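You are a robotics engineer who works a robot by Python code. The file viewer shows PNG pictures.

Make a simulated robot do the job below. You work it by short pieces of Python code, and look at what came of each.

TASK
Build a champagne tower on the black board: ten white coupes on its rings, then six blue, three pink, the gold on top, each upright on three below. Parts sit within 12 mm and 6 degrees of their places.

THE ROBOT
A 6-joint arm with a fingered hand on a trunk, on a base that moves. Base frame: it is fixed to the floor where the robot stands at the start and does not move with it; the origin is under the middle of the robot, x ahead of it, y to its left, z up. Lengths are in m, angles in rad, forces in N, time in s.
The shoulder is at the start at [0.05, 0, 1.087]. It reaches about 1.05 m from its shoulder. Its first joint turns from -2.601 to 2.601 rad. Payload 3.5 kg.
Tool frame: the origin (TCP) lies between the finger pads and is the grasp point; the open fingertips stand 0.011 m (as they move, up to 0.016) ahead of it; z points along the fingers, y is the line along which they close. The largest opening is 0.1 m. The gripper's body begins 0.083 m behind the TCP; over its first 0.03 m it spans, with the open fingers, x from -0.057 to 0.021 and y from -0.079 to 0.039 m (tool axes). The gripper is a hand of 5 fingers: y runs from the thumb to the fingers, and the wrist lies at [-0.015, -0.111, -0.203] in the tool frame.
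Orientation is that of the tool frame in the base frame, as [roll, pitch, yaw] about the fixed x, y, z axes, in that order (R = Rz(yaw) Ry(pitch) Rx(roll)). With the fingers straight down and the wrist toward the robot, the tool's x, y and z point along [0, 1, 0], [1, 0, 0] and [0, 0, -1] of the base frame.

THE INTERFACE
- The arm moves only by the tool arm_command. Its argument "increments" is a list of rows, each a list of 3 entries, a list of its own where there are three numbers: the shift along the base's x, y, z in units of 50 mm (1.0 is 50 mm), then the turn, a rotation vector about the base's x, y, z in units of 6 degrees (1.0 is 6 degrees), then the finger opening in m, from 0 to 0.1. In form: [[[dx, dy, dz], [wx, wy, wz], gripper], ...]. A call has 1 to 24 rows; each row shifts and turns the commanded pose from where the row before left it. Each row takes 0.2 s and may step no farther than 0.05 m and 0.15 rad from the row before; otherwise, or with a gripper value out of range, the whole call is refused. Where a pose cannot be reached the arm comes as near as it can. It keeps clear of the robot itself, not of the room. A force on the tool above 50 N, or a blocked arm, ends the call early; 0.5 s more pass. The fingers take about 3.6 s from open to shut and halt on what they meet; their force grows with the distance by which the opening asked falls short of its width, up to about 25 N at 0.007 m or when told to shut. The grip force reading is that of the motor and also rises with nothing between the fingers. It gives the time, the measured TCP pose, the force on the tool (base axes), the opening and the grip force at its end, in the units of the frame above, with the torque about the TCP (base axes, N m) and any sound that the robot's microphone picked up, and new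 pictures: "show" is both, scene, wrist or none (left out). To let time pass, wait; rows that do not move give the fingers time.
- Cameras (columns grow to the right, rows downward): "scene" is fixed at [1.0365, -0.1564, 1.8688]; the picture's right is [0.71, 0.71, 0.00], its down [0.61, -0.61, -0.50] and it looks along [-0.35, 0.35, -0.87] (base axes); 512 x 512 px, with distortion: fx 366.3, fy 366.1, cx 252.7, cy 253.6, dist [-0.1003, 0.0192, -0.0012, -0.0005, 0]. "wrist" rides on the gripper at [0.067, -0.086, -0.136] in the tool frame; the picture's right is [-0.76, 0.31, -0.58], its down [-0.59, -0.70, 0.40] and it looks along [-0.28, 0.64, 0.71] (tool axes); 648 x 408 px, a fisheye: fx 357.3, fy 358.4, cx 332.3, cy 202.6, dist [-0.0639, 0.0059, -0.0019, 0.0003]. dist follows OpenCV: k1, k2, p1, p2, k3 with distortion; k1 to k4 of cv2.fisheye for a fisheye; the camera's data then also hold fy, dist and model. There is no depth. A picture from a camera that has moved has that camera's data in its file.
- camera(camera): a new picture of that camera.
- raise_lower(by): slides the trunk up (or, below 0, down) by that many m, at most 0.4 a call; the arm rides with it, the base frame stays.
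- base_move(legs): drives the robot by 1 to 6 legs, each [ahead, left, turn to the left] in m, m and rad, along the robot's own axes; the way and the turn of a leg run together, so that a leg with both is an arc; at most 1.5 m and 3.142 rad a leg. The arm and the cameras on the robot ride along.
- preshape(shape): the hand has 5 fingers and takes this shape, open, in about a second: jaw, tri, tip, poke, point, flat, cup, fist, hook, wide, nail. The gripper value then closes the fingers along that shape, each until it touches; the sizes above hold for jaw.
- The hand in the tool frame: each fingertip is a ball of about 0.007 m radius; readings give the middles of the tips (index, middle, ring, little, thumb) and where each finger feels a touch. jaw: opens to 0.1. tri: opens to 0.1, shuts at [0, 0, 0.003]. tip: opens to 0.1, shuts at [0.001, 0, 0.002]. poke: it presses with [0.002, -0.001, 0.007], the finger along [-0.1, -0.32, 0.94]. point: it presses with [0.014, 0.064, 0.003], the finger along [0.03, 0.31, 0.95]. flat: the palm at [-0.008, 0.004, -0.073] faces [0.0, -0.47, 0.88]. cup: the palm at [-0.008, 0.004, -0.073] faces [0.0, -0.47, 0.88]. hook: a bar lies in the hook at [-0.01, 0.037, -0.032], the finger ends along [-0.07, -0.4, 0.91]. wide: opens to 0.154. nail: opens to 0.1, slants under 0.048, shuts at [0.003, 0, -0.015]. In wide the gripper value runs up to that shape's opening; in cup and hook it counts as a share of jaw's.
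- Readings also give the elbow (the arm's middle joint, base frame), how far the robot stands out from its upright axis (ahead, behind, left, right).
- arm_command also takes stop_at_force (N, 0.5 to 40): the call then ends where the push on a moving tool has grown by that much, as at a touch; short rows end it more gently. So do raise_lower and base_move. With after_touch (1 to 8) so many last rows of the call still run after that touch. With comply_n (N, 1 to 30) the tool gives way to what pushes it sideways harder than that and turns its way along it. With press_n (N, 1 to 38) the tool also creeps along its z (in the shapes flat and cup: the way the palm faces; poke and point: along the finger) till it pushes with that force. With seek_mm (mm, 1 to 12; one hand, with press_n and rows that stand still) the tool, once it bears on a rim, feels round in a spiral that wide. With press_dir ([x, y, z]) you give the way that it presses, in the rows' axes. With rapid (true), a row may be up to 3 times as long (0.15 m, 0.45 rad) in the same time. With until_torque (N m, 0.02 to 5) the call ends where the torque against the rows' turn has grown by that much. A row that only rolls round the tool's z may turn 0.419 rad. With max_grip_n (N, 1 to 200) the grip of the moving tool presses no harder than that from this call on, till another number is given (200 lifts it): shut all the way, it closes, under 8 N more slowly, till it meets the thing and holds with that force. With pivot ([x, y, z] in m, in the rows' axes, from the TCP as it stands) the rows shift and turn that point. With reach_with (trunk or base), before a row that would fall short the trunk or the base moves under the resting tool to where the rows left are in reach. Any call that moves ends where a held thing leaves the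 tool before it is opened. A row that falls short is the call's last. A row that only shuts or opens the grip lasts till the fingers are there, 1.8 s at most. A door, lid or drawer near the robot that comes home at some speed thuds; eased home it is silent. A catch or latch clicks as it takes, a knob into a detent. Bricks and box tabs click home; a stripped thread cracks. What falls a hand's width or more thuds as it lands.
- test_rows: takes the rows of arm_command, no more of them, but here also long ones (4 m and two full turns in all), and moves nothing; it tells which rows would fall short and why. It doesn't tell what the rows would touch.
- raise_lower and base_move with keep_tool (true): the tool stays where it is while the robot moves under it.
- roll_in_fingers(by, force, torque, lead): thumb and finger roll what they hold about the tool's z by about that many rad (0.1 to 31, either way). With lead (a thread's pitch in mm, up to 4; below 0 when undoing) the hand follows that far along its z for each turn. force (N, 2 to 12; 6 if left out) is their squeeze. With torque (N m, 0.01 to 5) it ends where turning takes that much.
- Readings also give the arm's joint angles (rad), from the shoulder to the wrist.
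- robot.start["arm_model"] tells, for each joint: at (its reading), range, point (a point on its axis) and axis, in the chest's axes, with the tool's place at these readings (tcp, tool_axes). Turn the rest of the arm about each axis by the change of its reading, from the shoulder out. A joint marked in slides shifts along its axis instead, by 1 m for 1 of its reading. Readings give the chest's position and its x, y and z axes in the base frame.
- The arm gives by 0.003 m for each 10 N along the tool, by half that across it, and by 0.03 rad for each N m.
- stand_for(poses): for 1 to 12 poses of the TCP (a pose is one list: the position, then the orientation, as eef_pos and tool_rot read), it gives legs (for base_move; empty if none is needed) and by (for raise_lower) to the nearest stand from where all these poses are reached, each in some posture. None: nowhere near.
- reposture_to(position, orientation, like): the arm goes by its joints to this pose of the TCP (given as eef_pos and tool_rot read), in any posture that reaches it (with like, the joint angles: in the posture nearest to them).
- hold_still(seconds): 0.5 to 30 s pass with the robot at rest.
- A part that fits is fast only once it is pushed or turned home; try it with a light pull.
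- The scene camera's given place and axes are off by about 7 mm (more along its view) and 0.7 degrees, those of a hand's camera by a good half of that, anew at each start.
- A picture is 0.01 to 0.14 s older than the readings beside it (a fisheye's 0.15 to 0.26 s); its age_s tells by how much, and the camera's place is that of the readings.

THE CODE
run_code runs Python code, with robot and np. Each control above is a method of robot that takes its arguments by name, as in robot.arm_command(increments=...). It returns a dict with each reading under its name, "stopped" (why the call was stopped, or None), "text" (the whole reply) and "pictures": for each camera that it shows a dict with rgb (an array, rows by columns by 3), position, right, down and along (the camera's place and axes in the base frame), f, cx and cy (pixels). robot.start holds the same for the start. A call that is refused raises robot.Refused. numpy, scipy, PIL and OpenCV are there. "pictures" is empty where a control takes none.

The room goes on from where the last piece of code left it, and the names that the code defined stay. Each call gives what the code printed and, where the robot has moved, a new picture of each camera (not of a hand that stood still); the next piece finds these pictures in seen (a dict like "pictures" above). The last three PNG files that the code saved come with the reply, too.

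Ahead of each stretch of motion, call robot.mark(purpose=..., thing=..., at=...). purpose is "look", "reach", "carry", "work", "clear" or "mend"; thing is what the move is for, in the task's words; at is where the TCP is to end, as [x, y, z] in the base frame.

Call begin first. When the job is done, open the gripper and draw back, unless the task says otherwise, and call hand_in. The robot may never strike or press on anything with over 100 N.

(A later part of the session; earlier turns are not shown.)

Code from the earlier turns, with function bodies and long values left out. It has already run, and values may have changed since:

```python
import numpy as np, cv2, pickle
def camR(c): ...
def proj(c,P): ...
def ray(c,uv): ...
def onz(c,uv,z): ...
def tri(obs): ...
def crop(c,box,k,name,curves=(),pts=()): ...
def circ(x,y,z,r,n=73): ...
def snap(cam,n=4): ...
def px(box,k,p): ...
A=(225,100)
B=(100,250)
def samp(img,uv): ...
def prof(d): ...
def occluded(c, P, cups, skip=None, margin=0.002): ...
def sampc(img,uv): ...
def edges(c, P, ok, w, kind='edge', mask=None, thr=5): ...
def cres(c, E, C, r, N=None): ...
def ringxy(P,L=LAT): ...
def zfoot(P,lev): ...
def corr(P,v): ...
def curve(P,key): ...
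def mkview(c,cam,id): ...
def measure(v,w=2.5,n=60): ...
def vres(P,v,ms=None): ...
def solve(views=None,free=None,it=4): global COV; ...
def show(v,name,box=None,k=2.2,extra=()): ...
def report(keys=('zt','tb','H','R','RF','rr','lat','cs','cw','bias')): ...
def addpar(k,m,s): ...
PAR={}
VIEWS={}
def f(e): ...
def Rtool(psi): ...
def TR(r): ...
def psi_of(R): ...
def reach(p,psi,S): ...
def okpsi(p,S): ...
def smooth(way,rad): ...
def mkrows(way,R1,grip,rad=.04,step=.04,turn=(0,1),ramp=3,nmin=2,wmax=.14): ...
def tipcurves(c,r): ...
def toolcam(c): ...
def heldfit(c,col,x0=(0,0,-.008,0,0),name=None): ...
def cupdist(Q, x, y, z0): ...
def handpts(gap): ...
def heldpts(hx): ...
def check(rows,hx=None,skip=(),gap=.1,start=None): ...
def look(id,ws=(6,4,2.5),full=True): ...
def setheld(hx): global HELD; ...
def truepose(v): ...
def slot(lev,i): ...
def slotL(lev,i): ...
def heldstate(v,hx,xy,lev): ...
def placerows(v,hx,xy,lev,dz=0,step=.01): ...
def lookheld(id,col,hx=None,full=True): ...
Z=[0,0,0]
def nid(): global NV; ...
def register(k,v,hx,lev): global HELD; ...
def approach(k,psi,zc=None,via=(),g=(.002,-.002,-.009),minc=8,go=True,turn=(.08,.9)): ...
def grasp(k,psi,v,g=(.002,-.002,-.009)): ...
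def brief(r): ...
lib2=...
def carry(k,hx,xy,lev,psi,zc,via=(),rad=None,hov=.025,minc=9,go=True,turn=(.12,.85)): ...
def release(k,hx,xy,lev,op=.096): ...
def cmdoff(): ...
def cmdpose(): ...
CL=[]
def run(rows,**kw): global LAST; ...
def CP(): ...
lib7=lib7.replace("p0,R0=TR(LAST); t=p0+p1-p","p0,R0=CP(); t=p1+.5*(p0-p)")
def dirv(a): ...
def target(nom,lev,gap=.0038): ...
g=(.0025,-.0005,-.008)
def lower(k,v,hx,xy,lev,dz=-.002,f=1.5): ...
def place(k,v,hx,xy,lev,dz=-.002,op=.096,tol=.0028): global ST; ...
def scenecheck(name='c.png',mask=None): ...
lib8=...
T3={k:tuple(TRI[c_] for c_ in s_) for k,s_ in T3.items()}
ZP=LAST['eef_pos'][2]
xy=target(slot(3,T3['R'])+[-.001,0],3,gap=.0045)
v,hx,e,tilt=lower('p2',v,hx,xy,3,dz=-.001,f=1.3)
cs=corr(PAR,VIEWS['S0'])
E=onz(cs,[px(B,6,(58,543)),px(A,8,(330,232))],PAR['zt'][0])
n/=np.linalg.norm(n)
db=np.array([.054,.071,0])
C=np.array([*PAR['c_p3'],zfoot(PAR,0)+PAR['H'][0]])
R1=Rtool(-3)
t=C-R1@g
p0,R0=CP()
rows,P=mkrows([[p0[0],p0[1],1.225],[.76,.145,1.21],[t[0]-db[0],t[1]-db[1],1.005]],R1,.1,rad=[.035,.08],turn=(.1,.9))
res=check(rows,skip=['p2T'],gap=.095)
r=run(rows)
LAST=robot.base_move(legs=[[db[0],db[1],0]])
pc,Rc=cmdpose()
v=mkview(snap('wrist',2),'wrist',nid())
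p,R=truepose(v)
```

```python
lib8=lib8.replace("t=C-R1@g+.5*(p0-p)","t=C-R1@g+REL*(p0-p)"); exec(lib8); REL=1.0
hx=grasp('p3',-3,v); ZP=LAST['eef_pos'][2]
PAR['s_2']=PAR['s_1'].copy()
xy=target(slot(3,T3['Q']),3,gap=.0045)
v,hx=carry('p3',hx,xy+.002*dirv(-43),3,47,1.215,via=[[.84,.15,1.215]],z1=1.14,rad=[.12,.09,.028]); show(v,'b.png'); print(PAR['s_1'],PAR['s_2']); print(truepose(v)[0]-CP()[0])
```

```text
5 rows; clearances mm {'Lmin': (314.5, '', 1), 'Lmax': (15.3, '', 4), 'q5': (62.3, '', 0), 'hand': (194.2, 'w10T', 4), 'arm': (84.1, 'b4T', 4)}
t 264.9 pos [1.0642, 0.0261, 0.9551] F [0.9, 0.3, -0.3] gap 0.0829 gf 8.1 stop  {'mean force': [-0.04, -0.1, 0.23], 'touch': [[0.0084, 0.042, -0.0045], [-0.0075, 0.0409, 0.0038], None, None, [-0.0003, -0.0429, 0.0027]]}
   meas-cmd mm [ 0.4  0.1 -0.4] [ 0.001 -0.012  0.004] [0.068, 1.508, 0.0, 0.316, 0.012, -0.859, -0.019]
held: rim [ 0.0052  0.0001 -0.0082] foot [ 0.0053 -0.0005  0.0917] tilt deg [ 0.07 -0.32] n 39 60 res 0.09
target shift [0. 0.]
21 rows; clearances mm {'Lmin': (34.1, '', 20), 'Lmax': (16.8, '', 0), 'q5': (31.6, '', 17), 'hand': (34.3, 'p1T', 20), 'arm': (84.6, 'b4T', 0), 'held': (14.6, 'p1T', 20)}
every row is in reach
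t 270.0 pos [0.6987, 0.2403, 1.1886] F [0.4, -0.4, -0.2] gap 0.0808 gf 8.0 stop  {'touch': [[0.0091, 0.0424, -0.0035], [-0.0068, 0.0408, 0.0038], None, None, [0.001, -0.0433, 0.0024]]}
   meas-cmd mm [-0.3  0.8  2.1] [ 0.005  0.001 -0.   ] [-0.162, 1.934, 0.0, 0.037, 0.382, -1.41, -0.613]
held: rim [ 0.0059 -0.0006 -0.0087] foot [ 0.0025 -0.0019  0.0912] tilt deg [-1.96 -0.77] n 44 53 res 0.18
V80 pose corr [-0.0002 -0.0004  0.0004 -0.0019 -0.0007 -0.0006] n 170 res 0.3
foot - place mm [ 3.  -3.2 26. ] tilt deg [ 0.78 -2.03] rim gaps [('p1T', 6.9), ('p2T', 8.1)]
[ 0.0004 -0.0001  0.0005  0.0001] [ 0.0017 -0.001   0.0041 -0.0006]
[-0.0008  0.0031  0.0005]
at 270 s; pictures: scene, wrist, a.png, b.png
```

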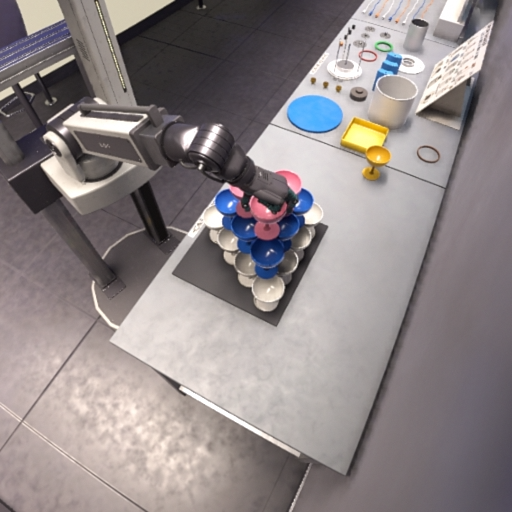

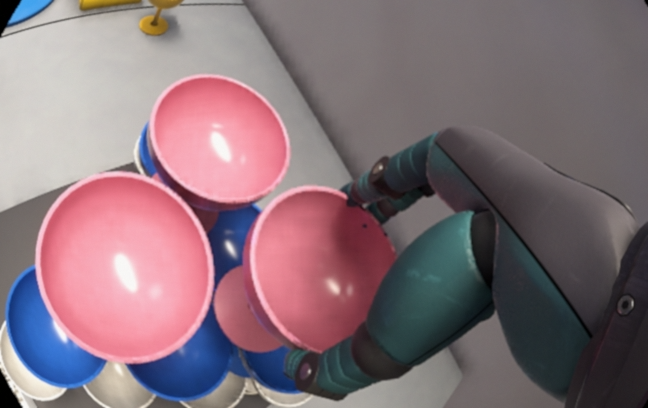

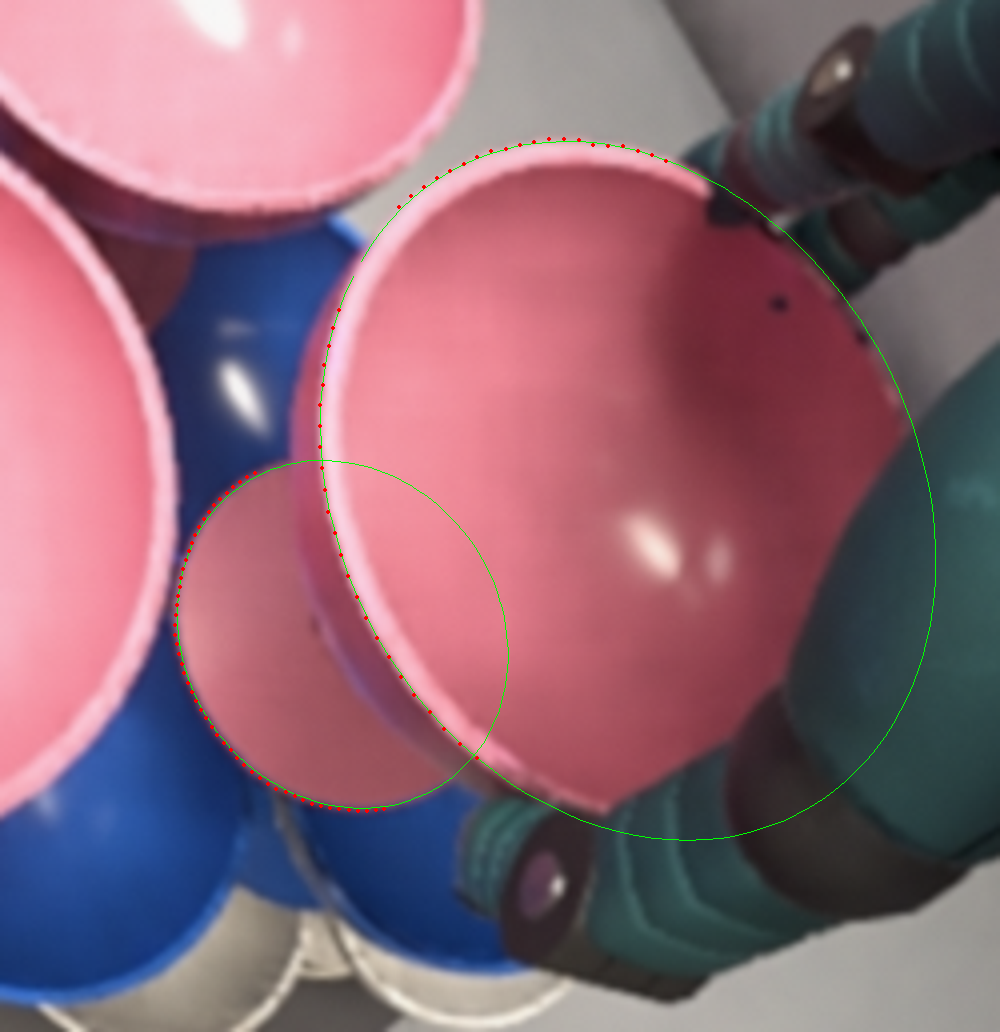

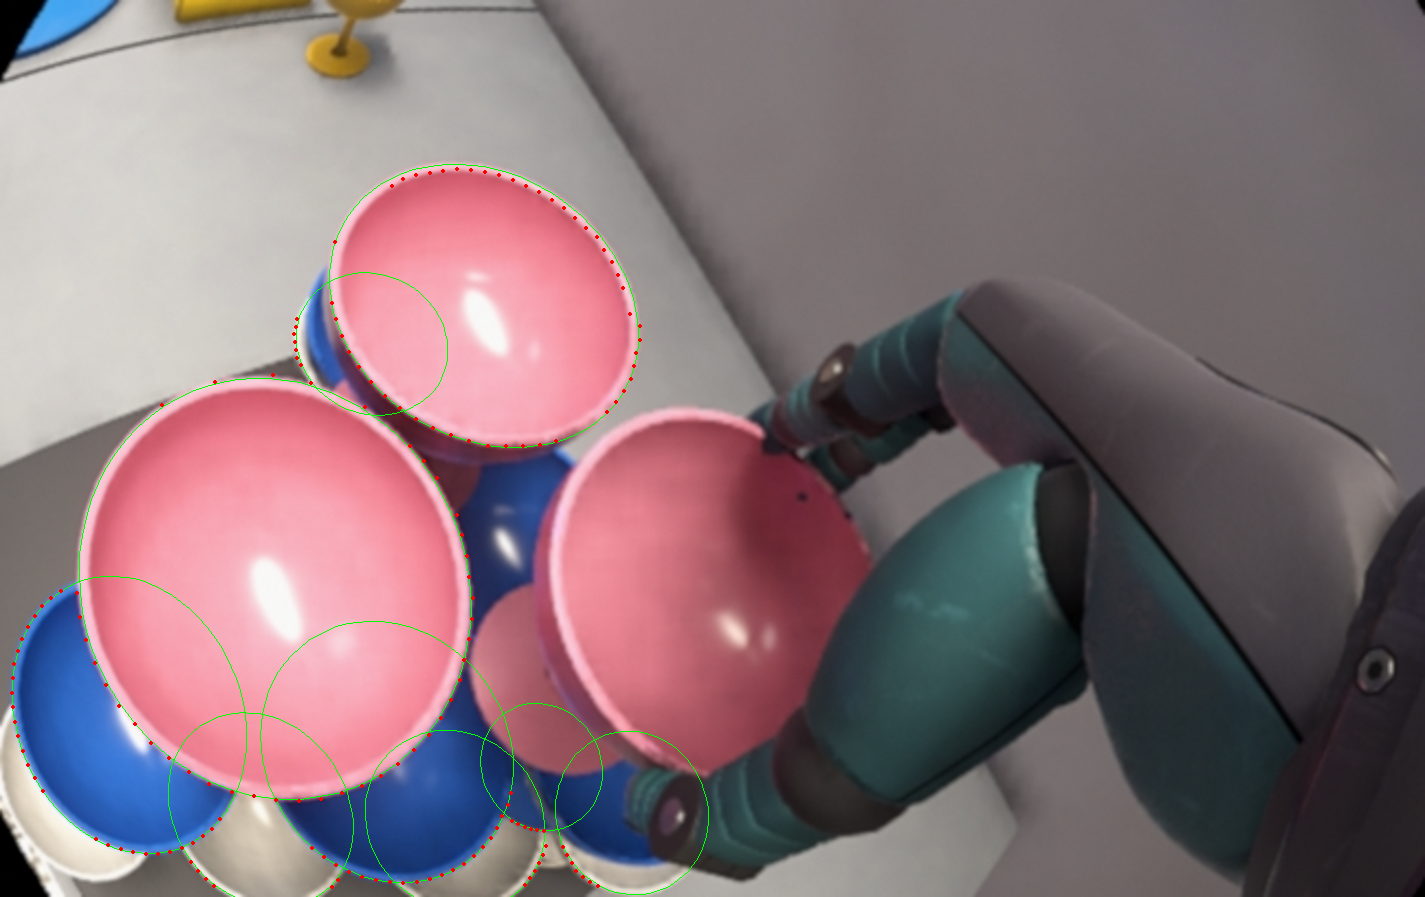

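```python
lib2=lib2.replace("p=[1,-1,0.]","p=[1,-.2,0.]").replace("g=[1,0,-1.]","g=[.6,.4,-1.]"); exec(lib2); solve(it=1)
for w in (3,2.5):
    for u in VIEWS.values():
        if 'p1T' in u['inst']: measure(u,w)
    solve(it=3)
hx=heldfit(v['c'],'p',hx,name='a.png',ws=(2,1.5)); show(v,'b.png')
xy=target(slot(3,T3['Q']),3,gap=.0045); heldstate(v,hx,xy,3); print(PAR['s_2'],truepose(v)[0]-CP()[0])
```

```text
held: rim [ 0.0058 -0.0006 -0.0084] foot [ 0.0024 -0.0017  0.0915] tilt deg [-1.95 -0.67] n 44 53 res 0.14
target shift [0. 0.]
foot - place mm [ 4.8 -4.5 25.5] tilt deg [ 0.81 -1.95] rim gaps [('p1T', 7.2), ('p2T', 8.4)]
[ 0.002  -0.001   0.0041 -0.0009] [-0.0006  0.0031  0.0003]
at 270 s; pictures: a.png, b.png
```

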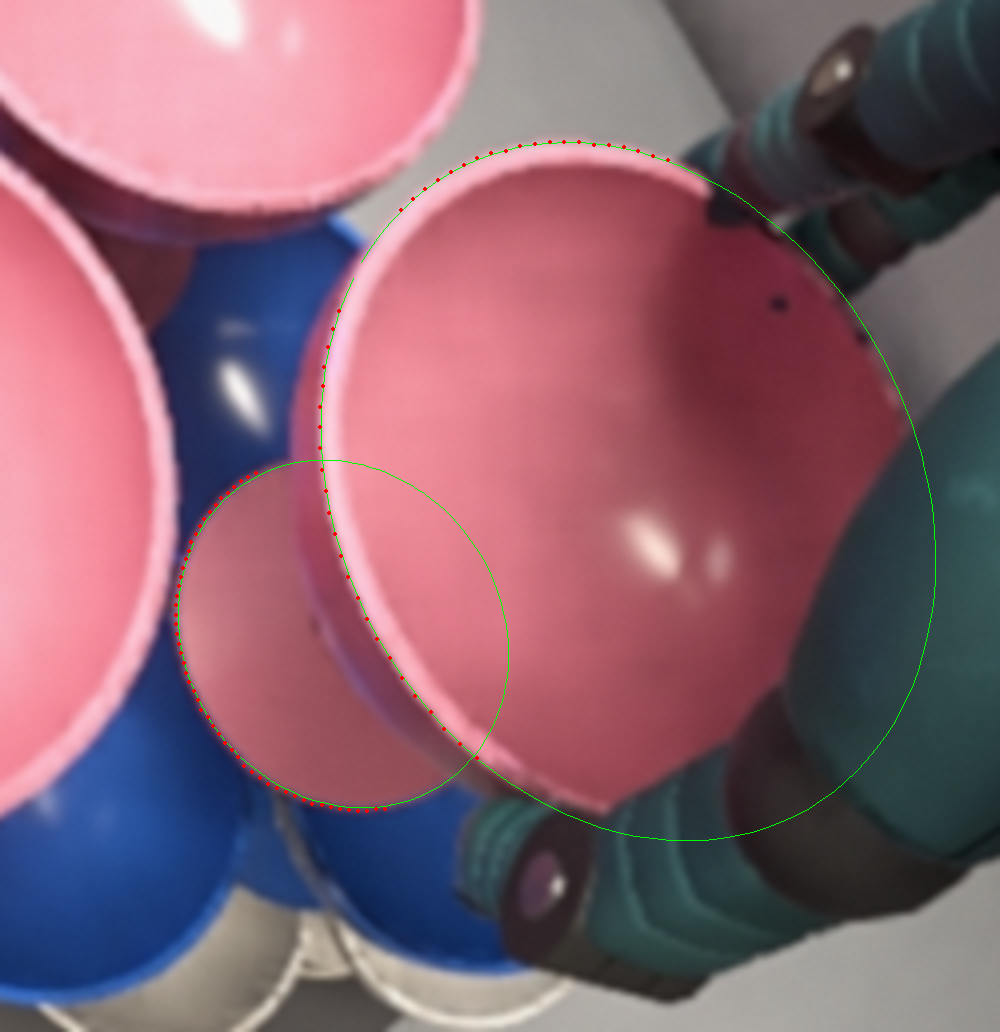

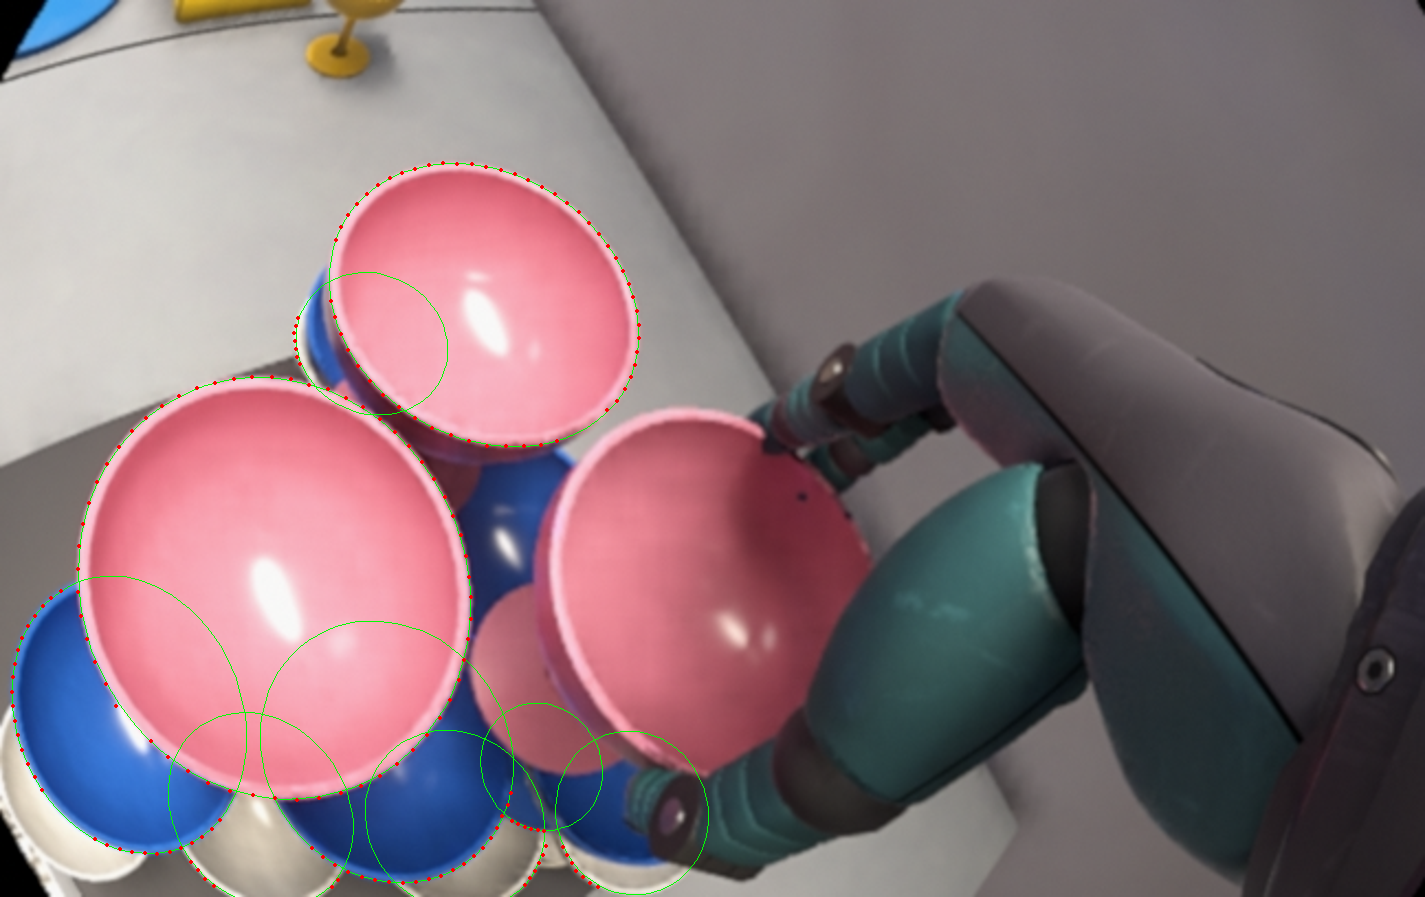

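```python
lib7=lib7.replace("t=p1+.5*(p0-p)","t=p1+.85*(p0-p)"); exec(lib7)
v,hx,e,tilt=lower('p3',v,hx,xy,3,dz=-.001,f=1.3); print(LAST['eef_pos'][2]-ZP)
assert np.linalg.norm(e[:2])<.003 and tilt<1.5 and (e[2]<.001 or (LAST['stopped'] and e[2]<.002))
release('p3',hx,xy,3)
FK='g'
rows=approach('g',46,zc=1.232,via=[[.70,.52,1.232]],go=False)
```

```text
foot - place mm [ 4.8 -4.5 25.5] tilt deg [ 0.81 -1.95] rim gaps [('p1T', 7.2), ('p2T', 8.4)]
foot - place mm [ 4.8 -4.5 25.5] tilt deg [ 0.81 -1.95] rim gaps [('p1T', 7.2), ('p2T', 8.4)]
8 rows; clearances mm {'Lmin': (24.1, '', 7), 'Lmax': (296.4, '', 0), 'q5': (34.2, '', 0), 'hand': (27.2, 'p1T', 2), 'arm': (116.0, 'p2T', 7), 'held': (6.0, 'p2T', 7)}
t 272.4 pos [0.6949, 0.2399, 1.1635] F [-0.5, -0.3, 1.2] gap 0.0808 gf 8.2 stop stopped in row 8: the force on the tool changed by as much a {'touch': [[0.0088, 0.0424, -0.0046], [-0.0069, 0.0413, 0.004], None, None, [0.0003, -0.0432, 0.0037]]}
   meas-cmd mm [-0.4 -1.5  1.5] [-0.002  0.003 -0.004] [-0.15, 1.887, 0.0, 0.026, 0.414, -1.374, -0.628]
held: rim [ 0.0056 -0.0005 -0.0084] foot [ 0.0027 -0.0017  0.0915] tilt deg [-1.65 -0.68] n 44 24 res 0.11
V81 pose corr [-0.0008 -0.0011 -0.0001 -0.0016  0.0005 -0.001 ] n 141 res 0.22
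foot - place mm [ 1.3 -3.4  0.6] tilt deg [-0.15 -0.3 ] rim gaps [('p1T', 8.3), ('p2T', 7.0)]
0.20840000000000003
Traceback (most recent call last):
  File "code54", line 4, in <module>
    assert np.linalg.norm(e[:2])<.003 and tilt<1.5 and (e[2]<.001 or (LAST['stopped'] and e[2]<.002))
           ^^^^^^^^^^^^^^^^^^^^^^^^^^^^^^^^^^^^^^^^^^^^^^^^^^^^^^^^^^^^^^^^^^^^^^^^^^^^^^^^^^^^^^^^^^
AssertionError
at 272 s; pictures: scene, wrist, a.png
```

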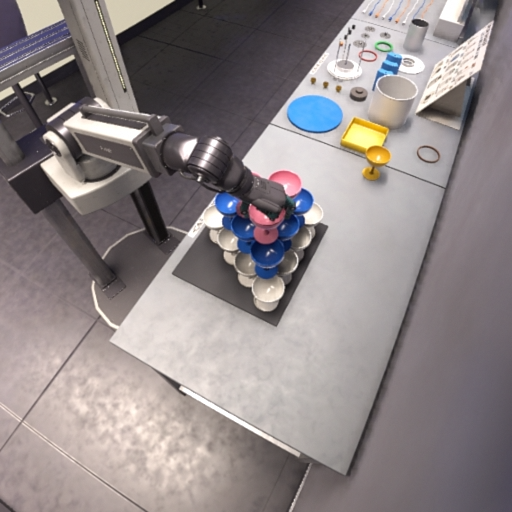

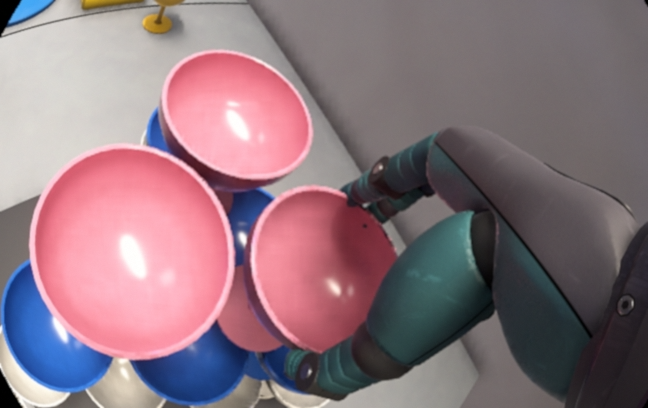

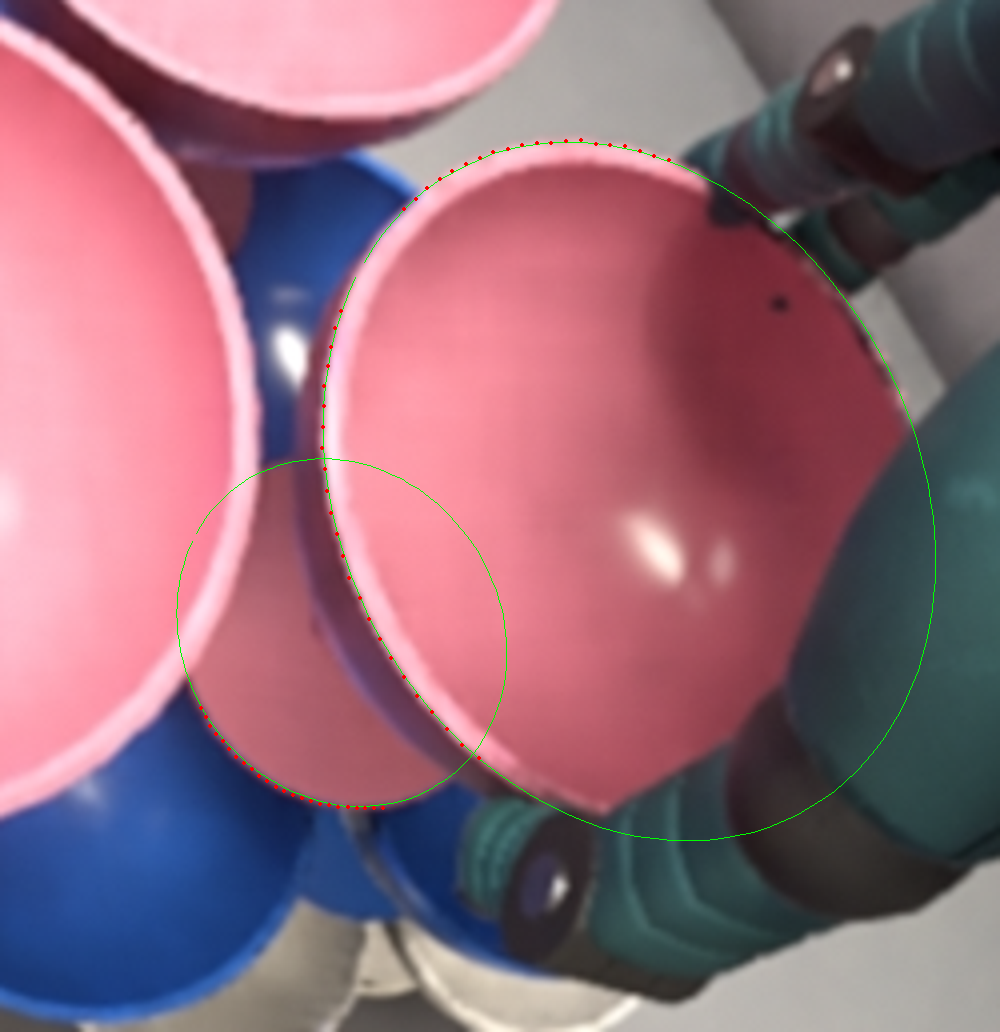

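```python
release('p3',hx,xy,3)
FK='g'
v=approach('g',46,zc=1.232,via=[[.70,.52,1.232]]); show(v,'b.png'); s=scenecheck(); print(truepose(v)[0]-CP()[0])
```

```text
t 273.9 pos [0.6949, 0.24, 1.1633] F [-0.7, 0.1, 0.3] gap 0.0965 gf 0.1 stop  {'mean force': [-0.15, -0.01, 0.28]}
   meas-cmd mm [-0.3 -1.4  1.4] [ 0.004 -0.005 -0.007] [-0.152, 1.885, 0.0, 0.026, 0.414, -1.374, -0.628]
held: rim [ 0.0054 -0.0006 -0.0084] foot [ 0.0025 -0.0015  0.0915] tilt deg [-1.64 -0.55] n 42 24 res 0.1
V82 pose corr [-0.0009 -0.0011 -0.0001 -0.0016  0.0008 -0.001 ] n 142 res 0.18
foot - place mm [ 1.4 -3.4  0.3] tilt deg [-0.1  -0.21] rim gaps [('p1T', 8.4), ('p2T', 7.1)]
placed p3 [ 1.7 -3.1]
21 rows; clearances mm {'Lmin': (25.6, '', 0), 'Lmax': (9.7, '', 20), 'q5': (30.9, '', 2), 'hand': (16.5, 'g', 20), 'arm': (99.3, 'p2T', 13)}
every row is in reach
t 278.8 pos [0.6991, 0.8088, 0.9854] F [-0.4, -0.1, -0.3] gap 0.1 gf 0.1 stop  {}
   meas-cmd mm [ 2.3  1.  -0.3] [-0.003  0.001  0.004] [-0.937, 1.548, 0.0, 0.321, -0.096, -0.906, 0.162]
V83 pose corr [ 0.0006 -0.0003  0.0002 -0.0005 -0.0002 -0.0004] n 61 res 0.22
rim in tool [ 0.0027 -0.0025  0.0221]
scene - model mm {'g': [-0.8, -0.1], 'w2T': [-0.7, 0.9], 'w9T': [0.9, -0.2], 'w8T': [-0.6, -0.8], 'w6T': [-0.7, -1.0], 'w7T': [-0.8, 0.2], 'w10T': [-0.1, 0.1], 'p1T': [-0.1, -0.2], 'p2T': [0.1, -0.5], 'p3T': [0.2, -0.7]}
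[ 0.0014  0.0012 -0.0018]
at 279 s; pictures: scene, wrist, a.png, b.png, c.png
```

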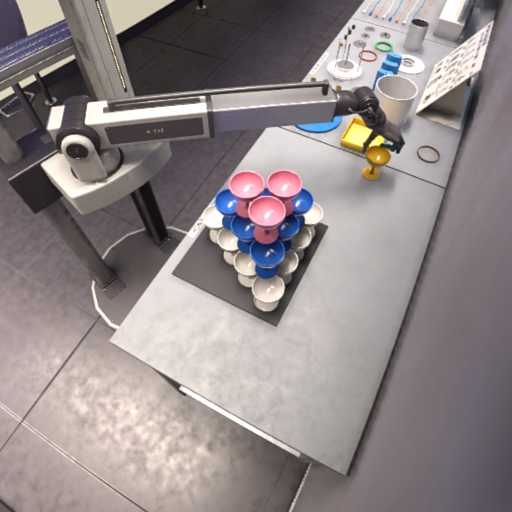

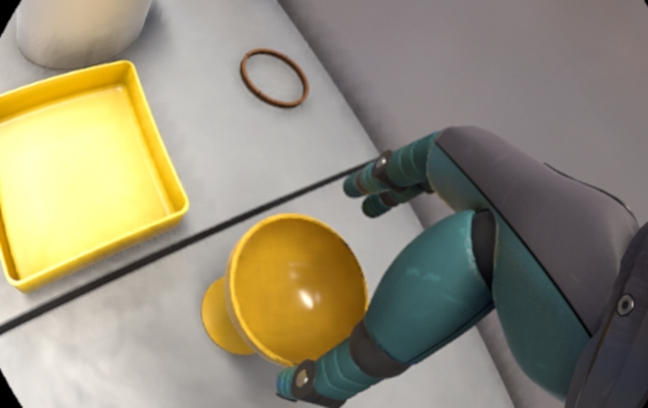

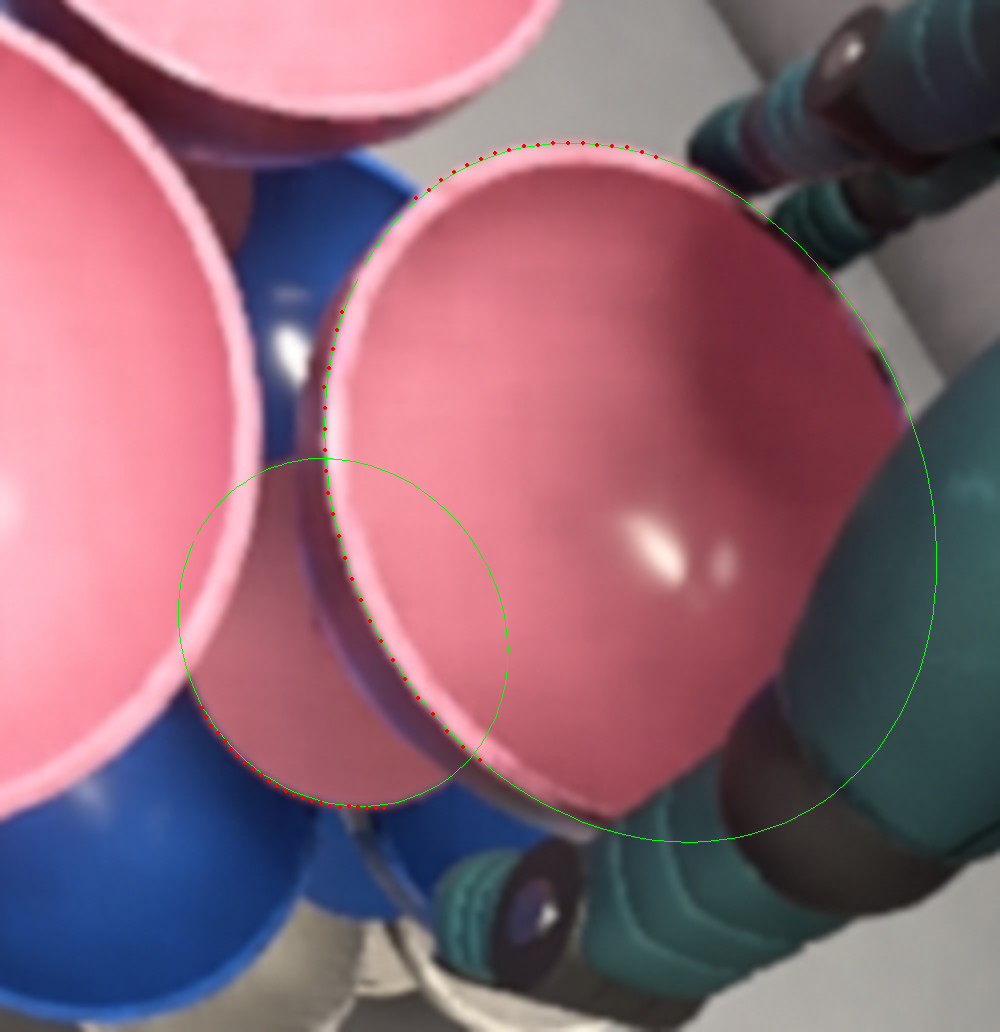

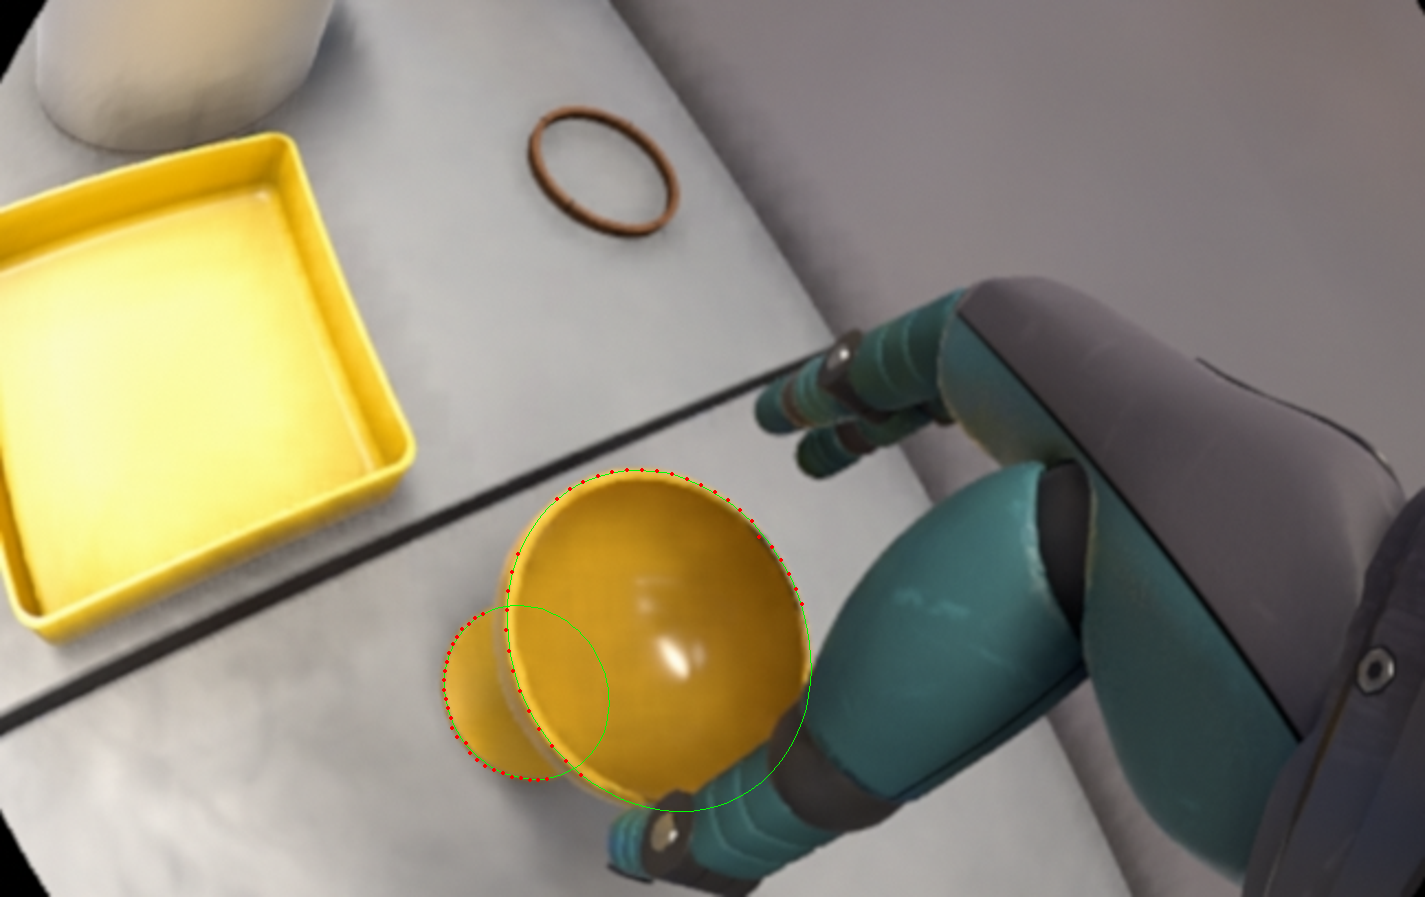

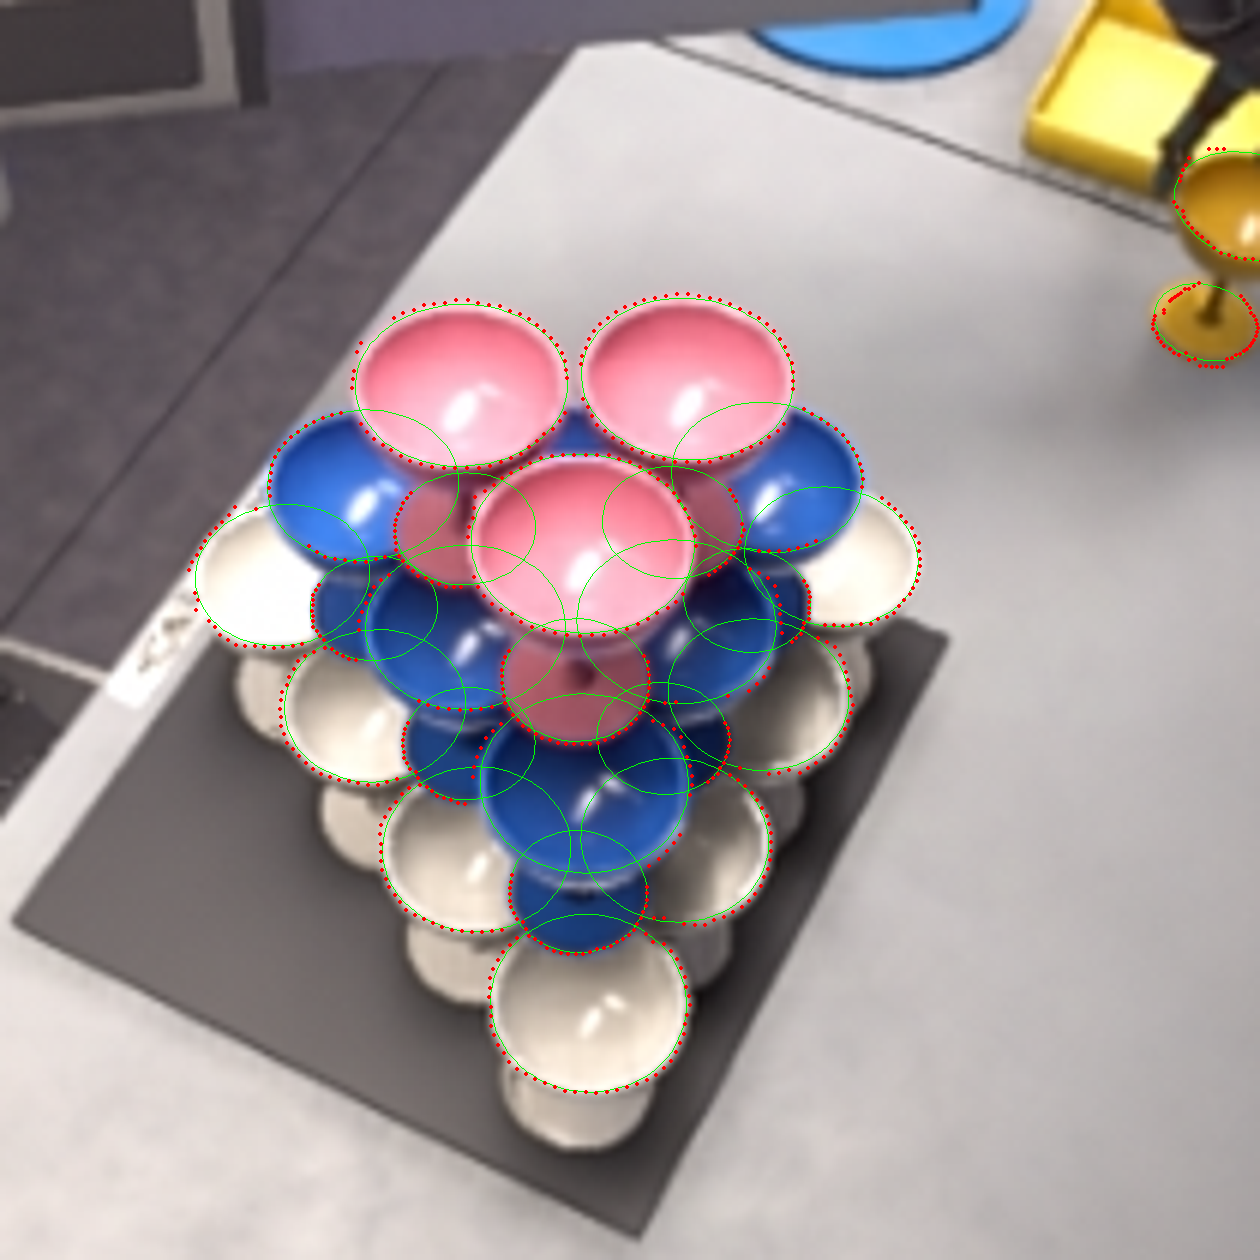

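```python
REL=.6
hx=grasp('g',46,v); ZP=LAST['eef_pos'][2]
xy=(np.mean([PAR['c_'+k] for k in ('p1T','p2T','p3T')],0)+PAR['lat'][:2])/2
v,hx=carry('g',hx,xy,4,35,1.315,via=[[.675,.51,1.315]],z1=1.10,rad=[.11,.09,.028]); show(v,'b.png'); print(truepose(v)[0]-CP()[0])
```

```text
4 rows; clearances mm {'Lmin': (318.3, '', 1), 'Lmax': (11.9, '', 3), 'q5': (62.9, '', 0), 'hand': (246.7, 'b3T', 3), 'arm': (112.9, 'p2T', 3)}
t 281.4 pos [0.6959, 0.8057, 0.9544] F [0.1, 0.3, 1.1] gap 0.0856 gf 7.6 stop  {'mean force': [-0.15, -0.09, 0.37], 'touch': [[0.0091, 0.0437, -0.005], [-0.0078, 0.0408, 0.0041], None, None, [-0.0004, -0.0446, 0.0035]]}
   meas-cmd mm [ 0.  -1.2 -0.4] [-0.001 -0.008  0.001] [-0.937, 1.51, 0.0, 0.319, -0.106, -0.869, 0.187]
held: rim [ 0.0032 -0.0001 -0.0074] foot [ 0.0029 -0.0001  0.0926] tilt deg [-0.15  0.05] n 42 60 res 0.09
24 rows; clearances mm {'Lmin': (37.2, '', 23), 'Lmax': (12.4, '', 0), 'q5': (25.7, '', 21), 'hand': (106.7, 'p1T', 23), 'arm': (113.3, 'p2T', 0), 'held': (25.0, 'p1T', 23)}
every row is in reach
t 286.7 pos [0.6536, 0.2819, 1.2865] F [-0.2, -0.1, -0.7] gap 0.0842 gf 8.1 stop  {'touch': [[0.0089, 0.0432, -0.0042], [-0.0079, 0.0407, 0.004], None, None, [-0.001, -0.0442, 0.0033]]}
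   meas-cmd mm [-0.1  1.  -0.9] [-0.002  0.001  0.007] [-0.311, 2.147, 0.0, 0.038, 0.183, -1.531, -0.248]
held: rim [ 0.0035 -0.0005 -0.0078] foot [ 0.0003 -0.0008  0.0922] tilt deg [-1.82 -0.13] n 42 53 res 0.13
V85 pose corr [ 0.0011 -0.0001 -0.0001  0.0001 -0.0019 -0.0029] n 201 res 0.16
foot - place mm [ 0.1 -2.2 24.1] tilt deg [ 0.59 -1.55] rim gaps []
[-0.0002  0.0003 -0.0012]
at 287 s; pictures: scene, wrist, a.png, b.png
```

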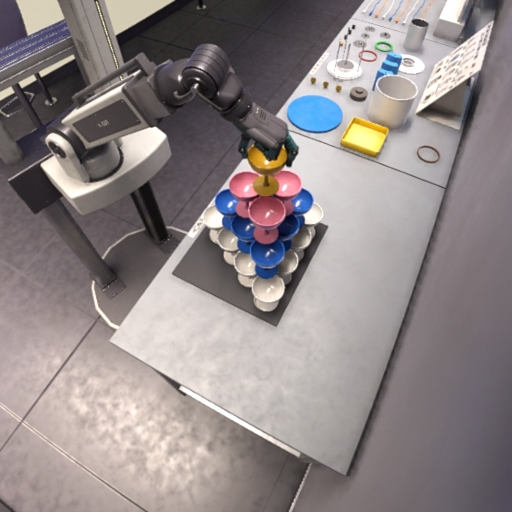

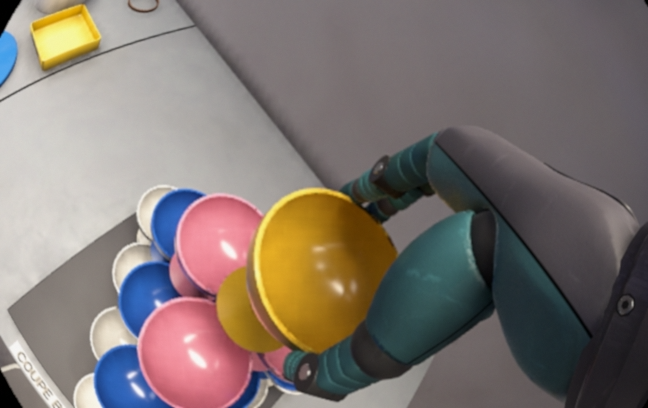

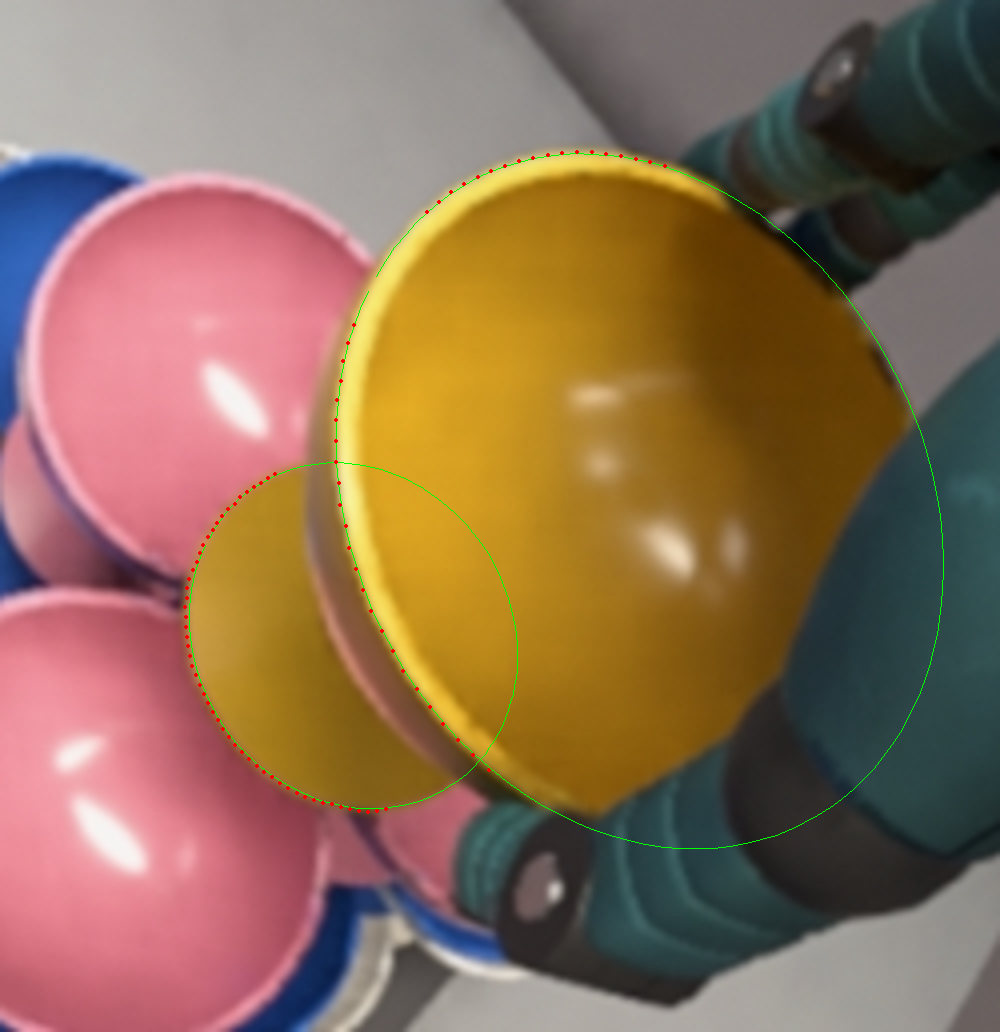

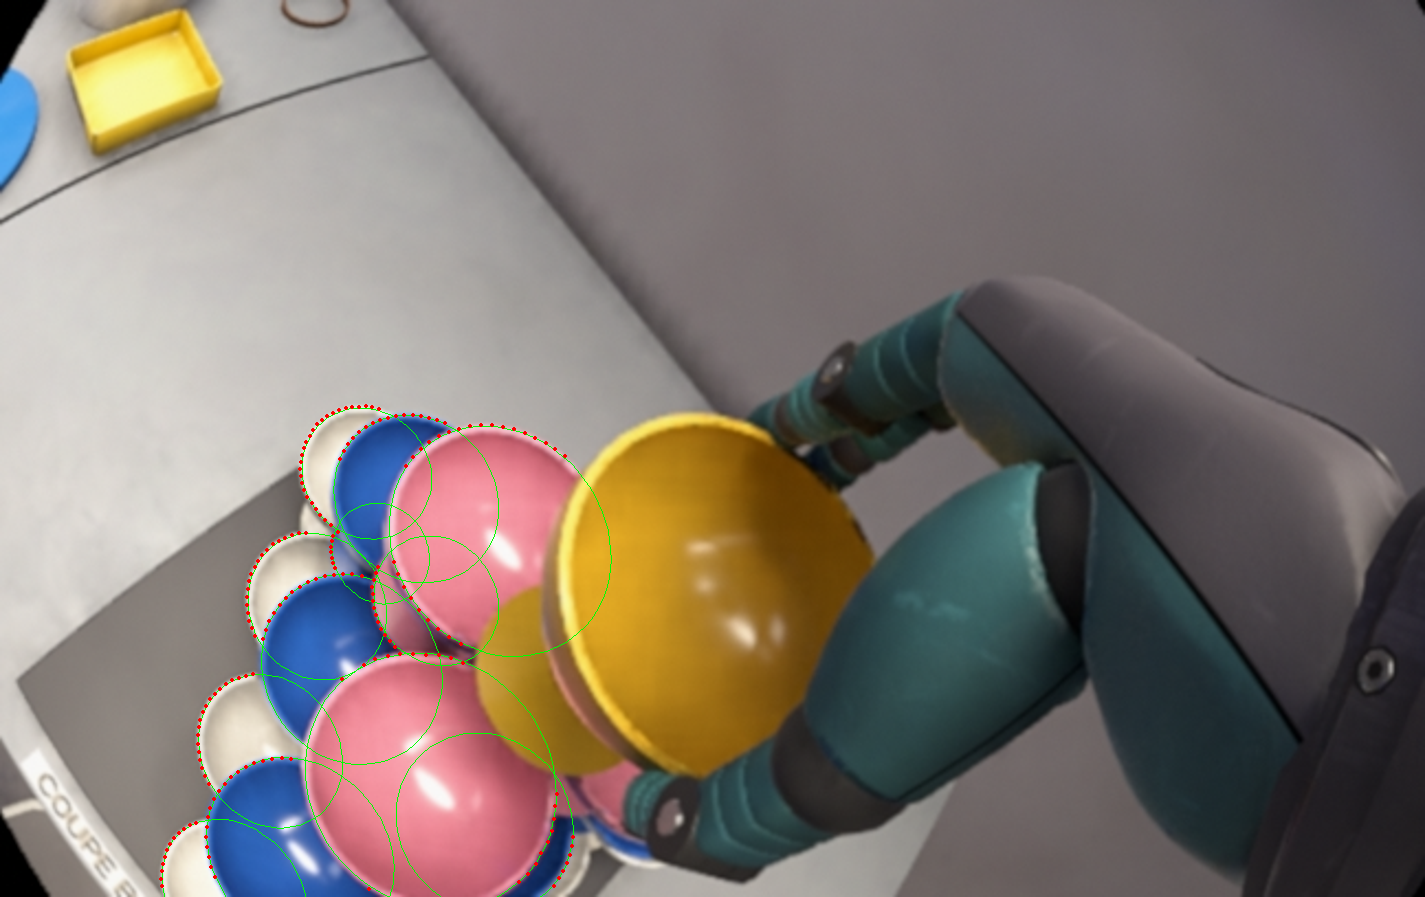

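```python
v,hx,e,tilt=lower('g',v,hx,xy,4,dz=-.001,f=1.3); print(LAST['eef_pos'][2]-ZP); show(v,'b.png')
```

```text
foot - place mm [ 0.1 -2.2 24.1] tilt deg [ 0.59 -1.55] rim gaps []
foot - place mm [ 0.1 -2.2 24.1] tilt deg [ 0.59 -1.55] rim gaps []
8 rows; clearances mm {'Lmin': (25.8, '', 7), 'Lmax': (292.5, '', 0), 'q5': (27.2, '', 0), 'hand': (181.0, 'b6T', 7), 'arm': (231.7, 'b1T', 7), 'held': (98.9, 'b5T', 7)}
t 289.2 pos [0.6533, 0.2797, 1.2626] F [0.9, -0.3, -0.6] gap 0.0833 gf 7.8 stop stopped in row 8: the force on the tool changed by as much a {'touch': [[0.0089, 0.0436, -0.004], [-0.0081, 0.0412, 0.0035], None, None, [-0.0001, -0.0432, 0.0033]]}
   meas-cmd mm [-1.1 -1.  -0.9] [-0.004 -0.005  0.003] [-0.295, 2.105, 0.0, 0.024, 0.211, -1.484, -0.248]
held: rim [ 0.0039 -0.0003 -0.0078] foot [ 0.0009 -0.0008  0.0921] tilt deg [-1.7 -0.3] n 42 53 res 0.13
V86 pose corr [ 0.0004 -0.0005 -0.0003 -0.0005 -0.0001 -0.0034] n 184 res 0.17
foot - place mm [-0.  -0.6 -0.3] tilt deg [0.01 0.02] rim gaps []
0.3081999999999999
at 289 s; pictures: scene, wrist, a.png, b.png
```

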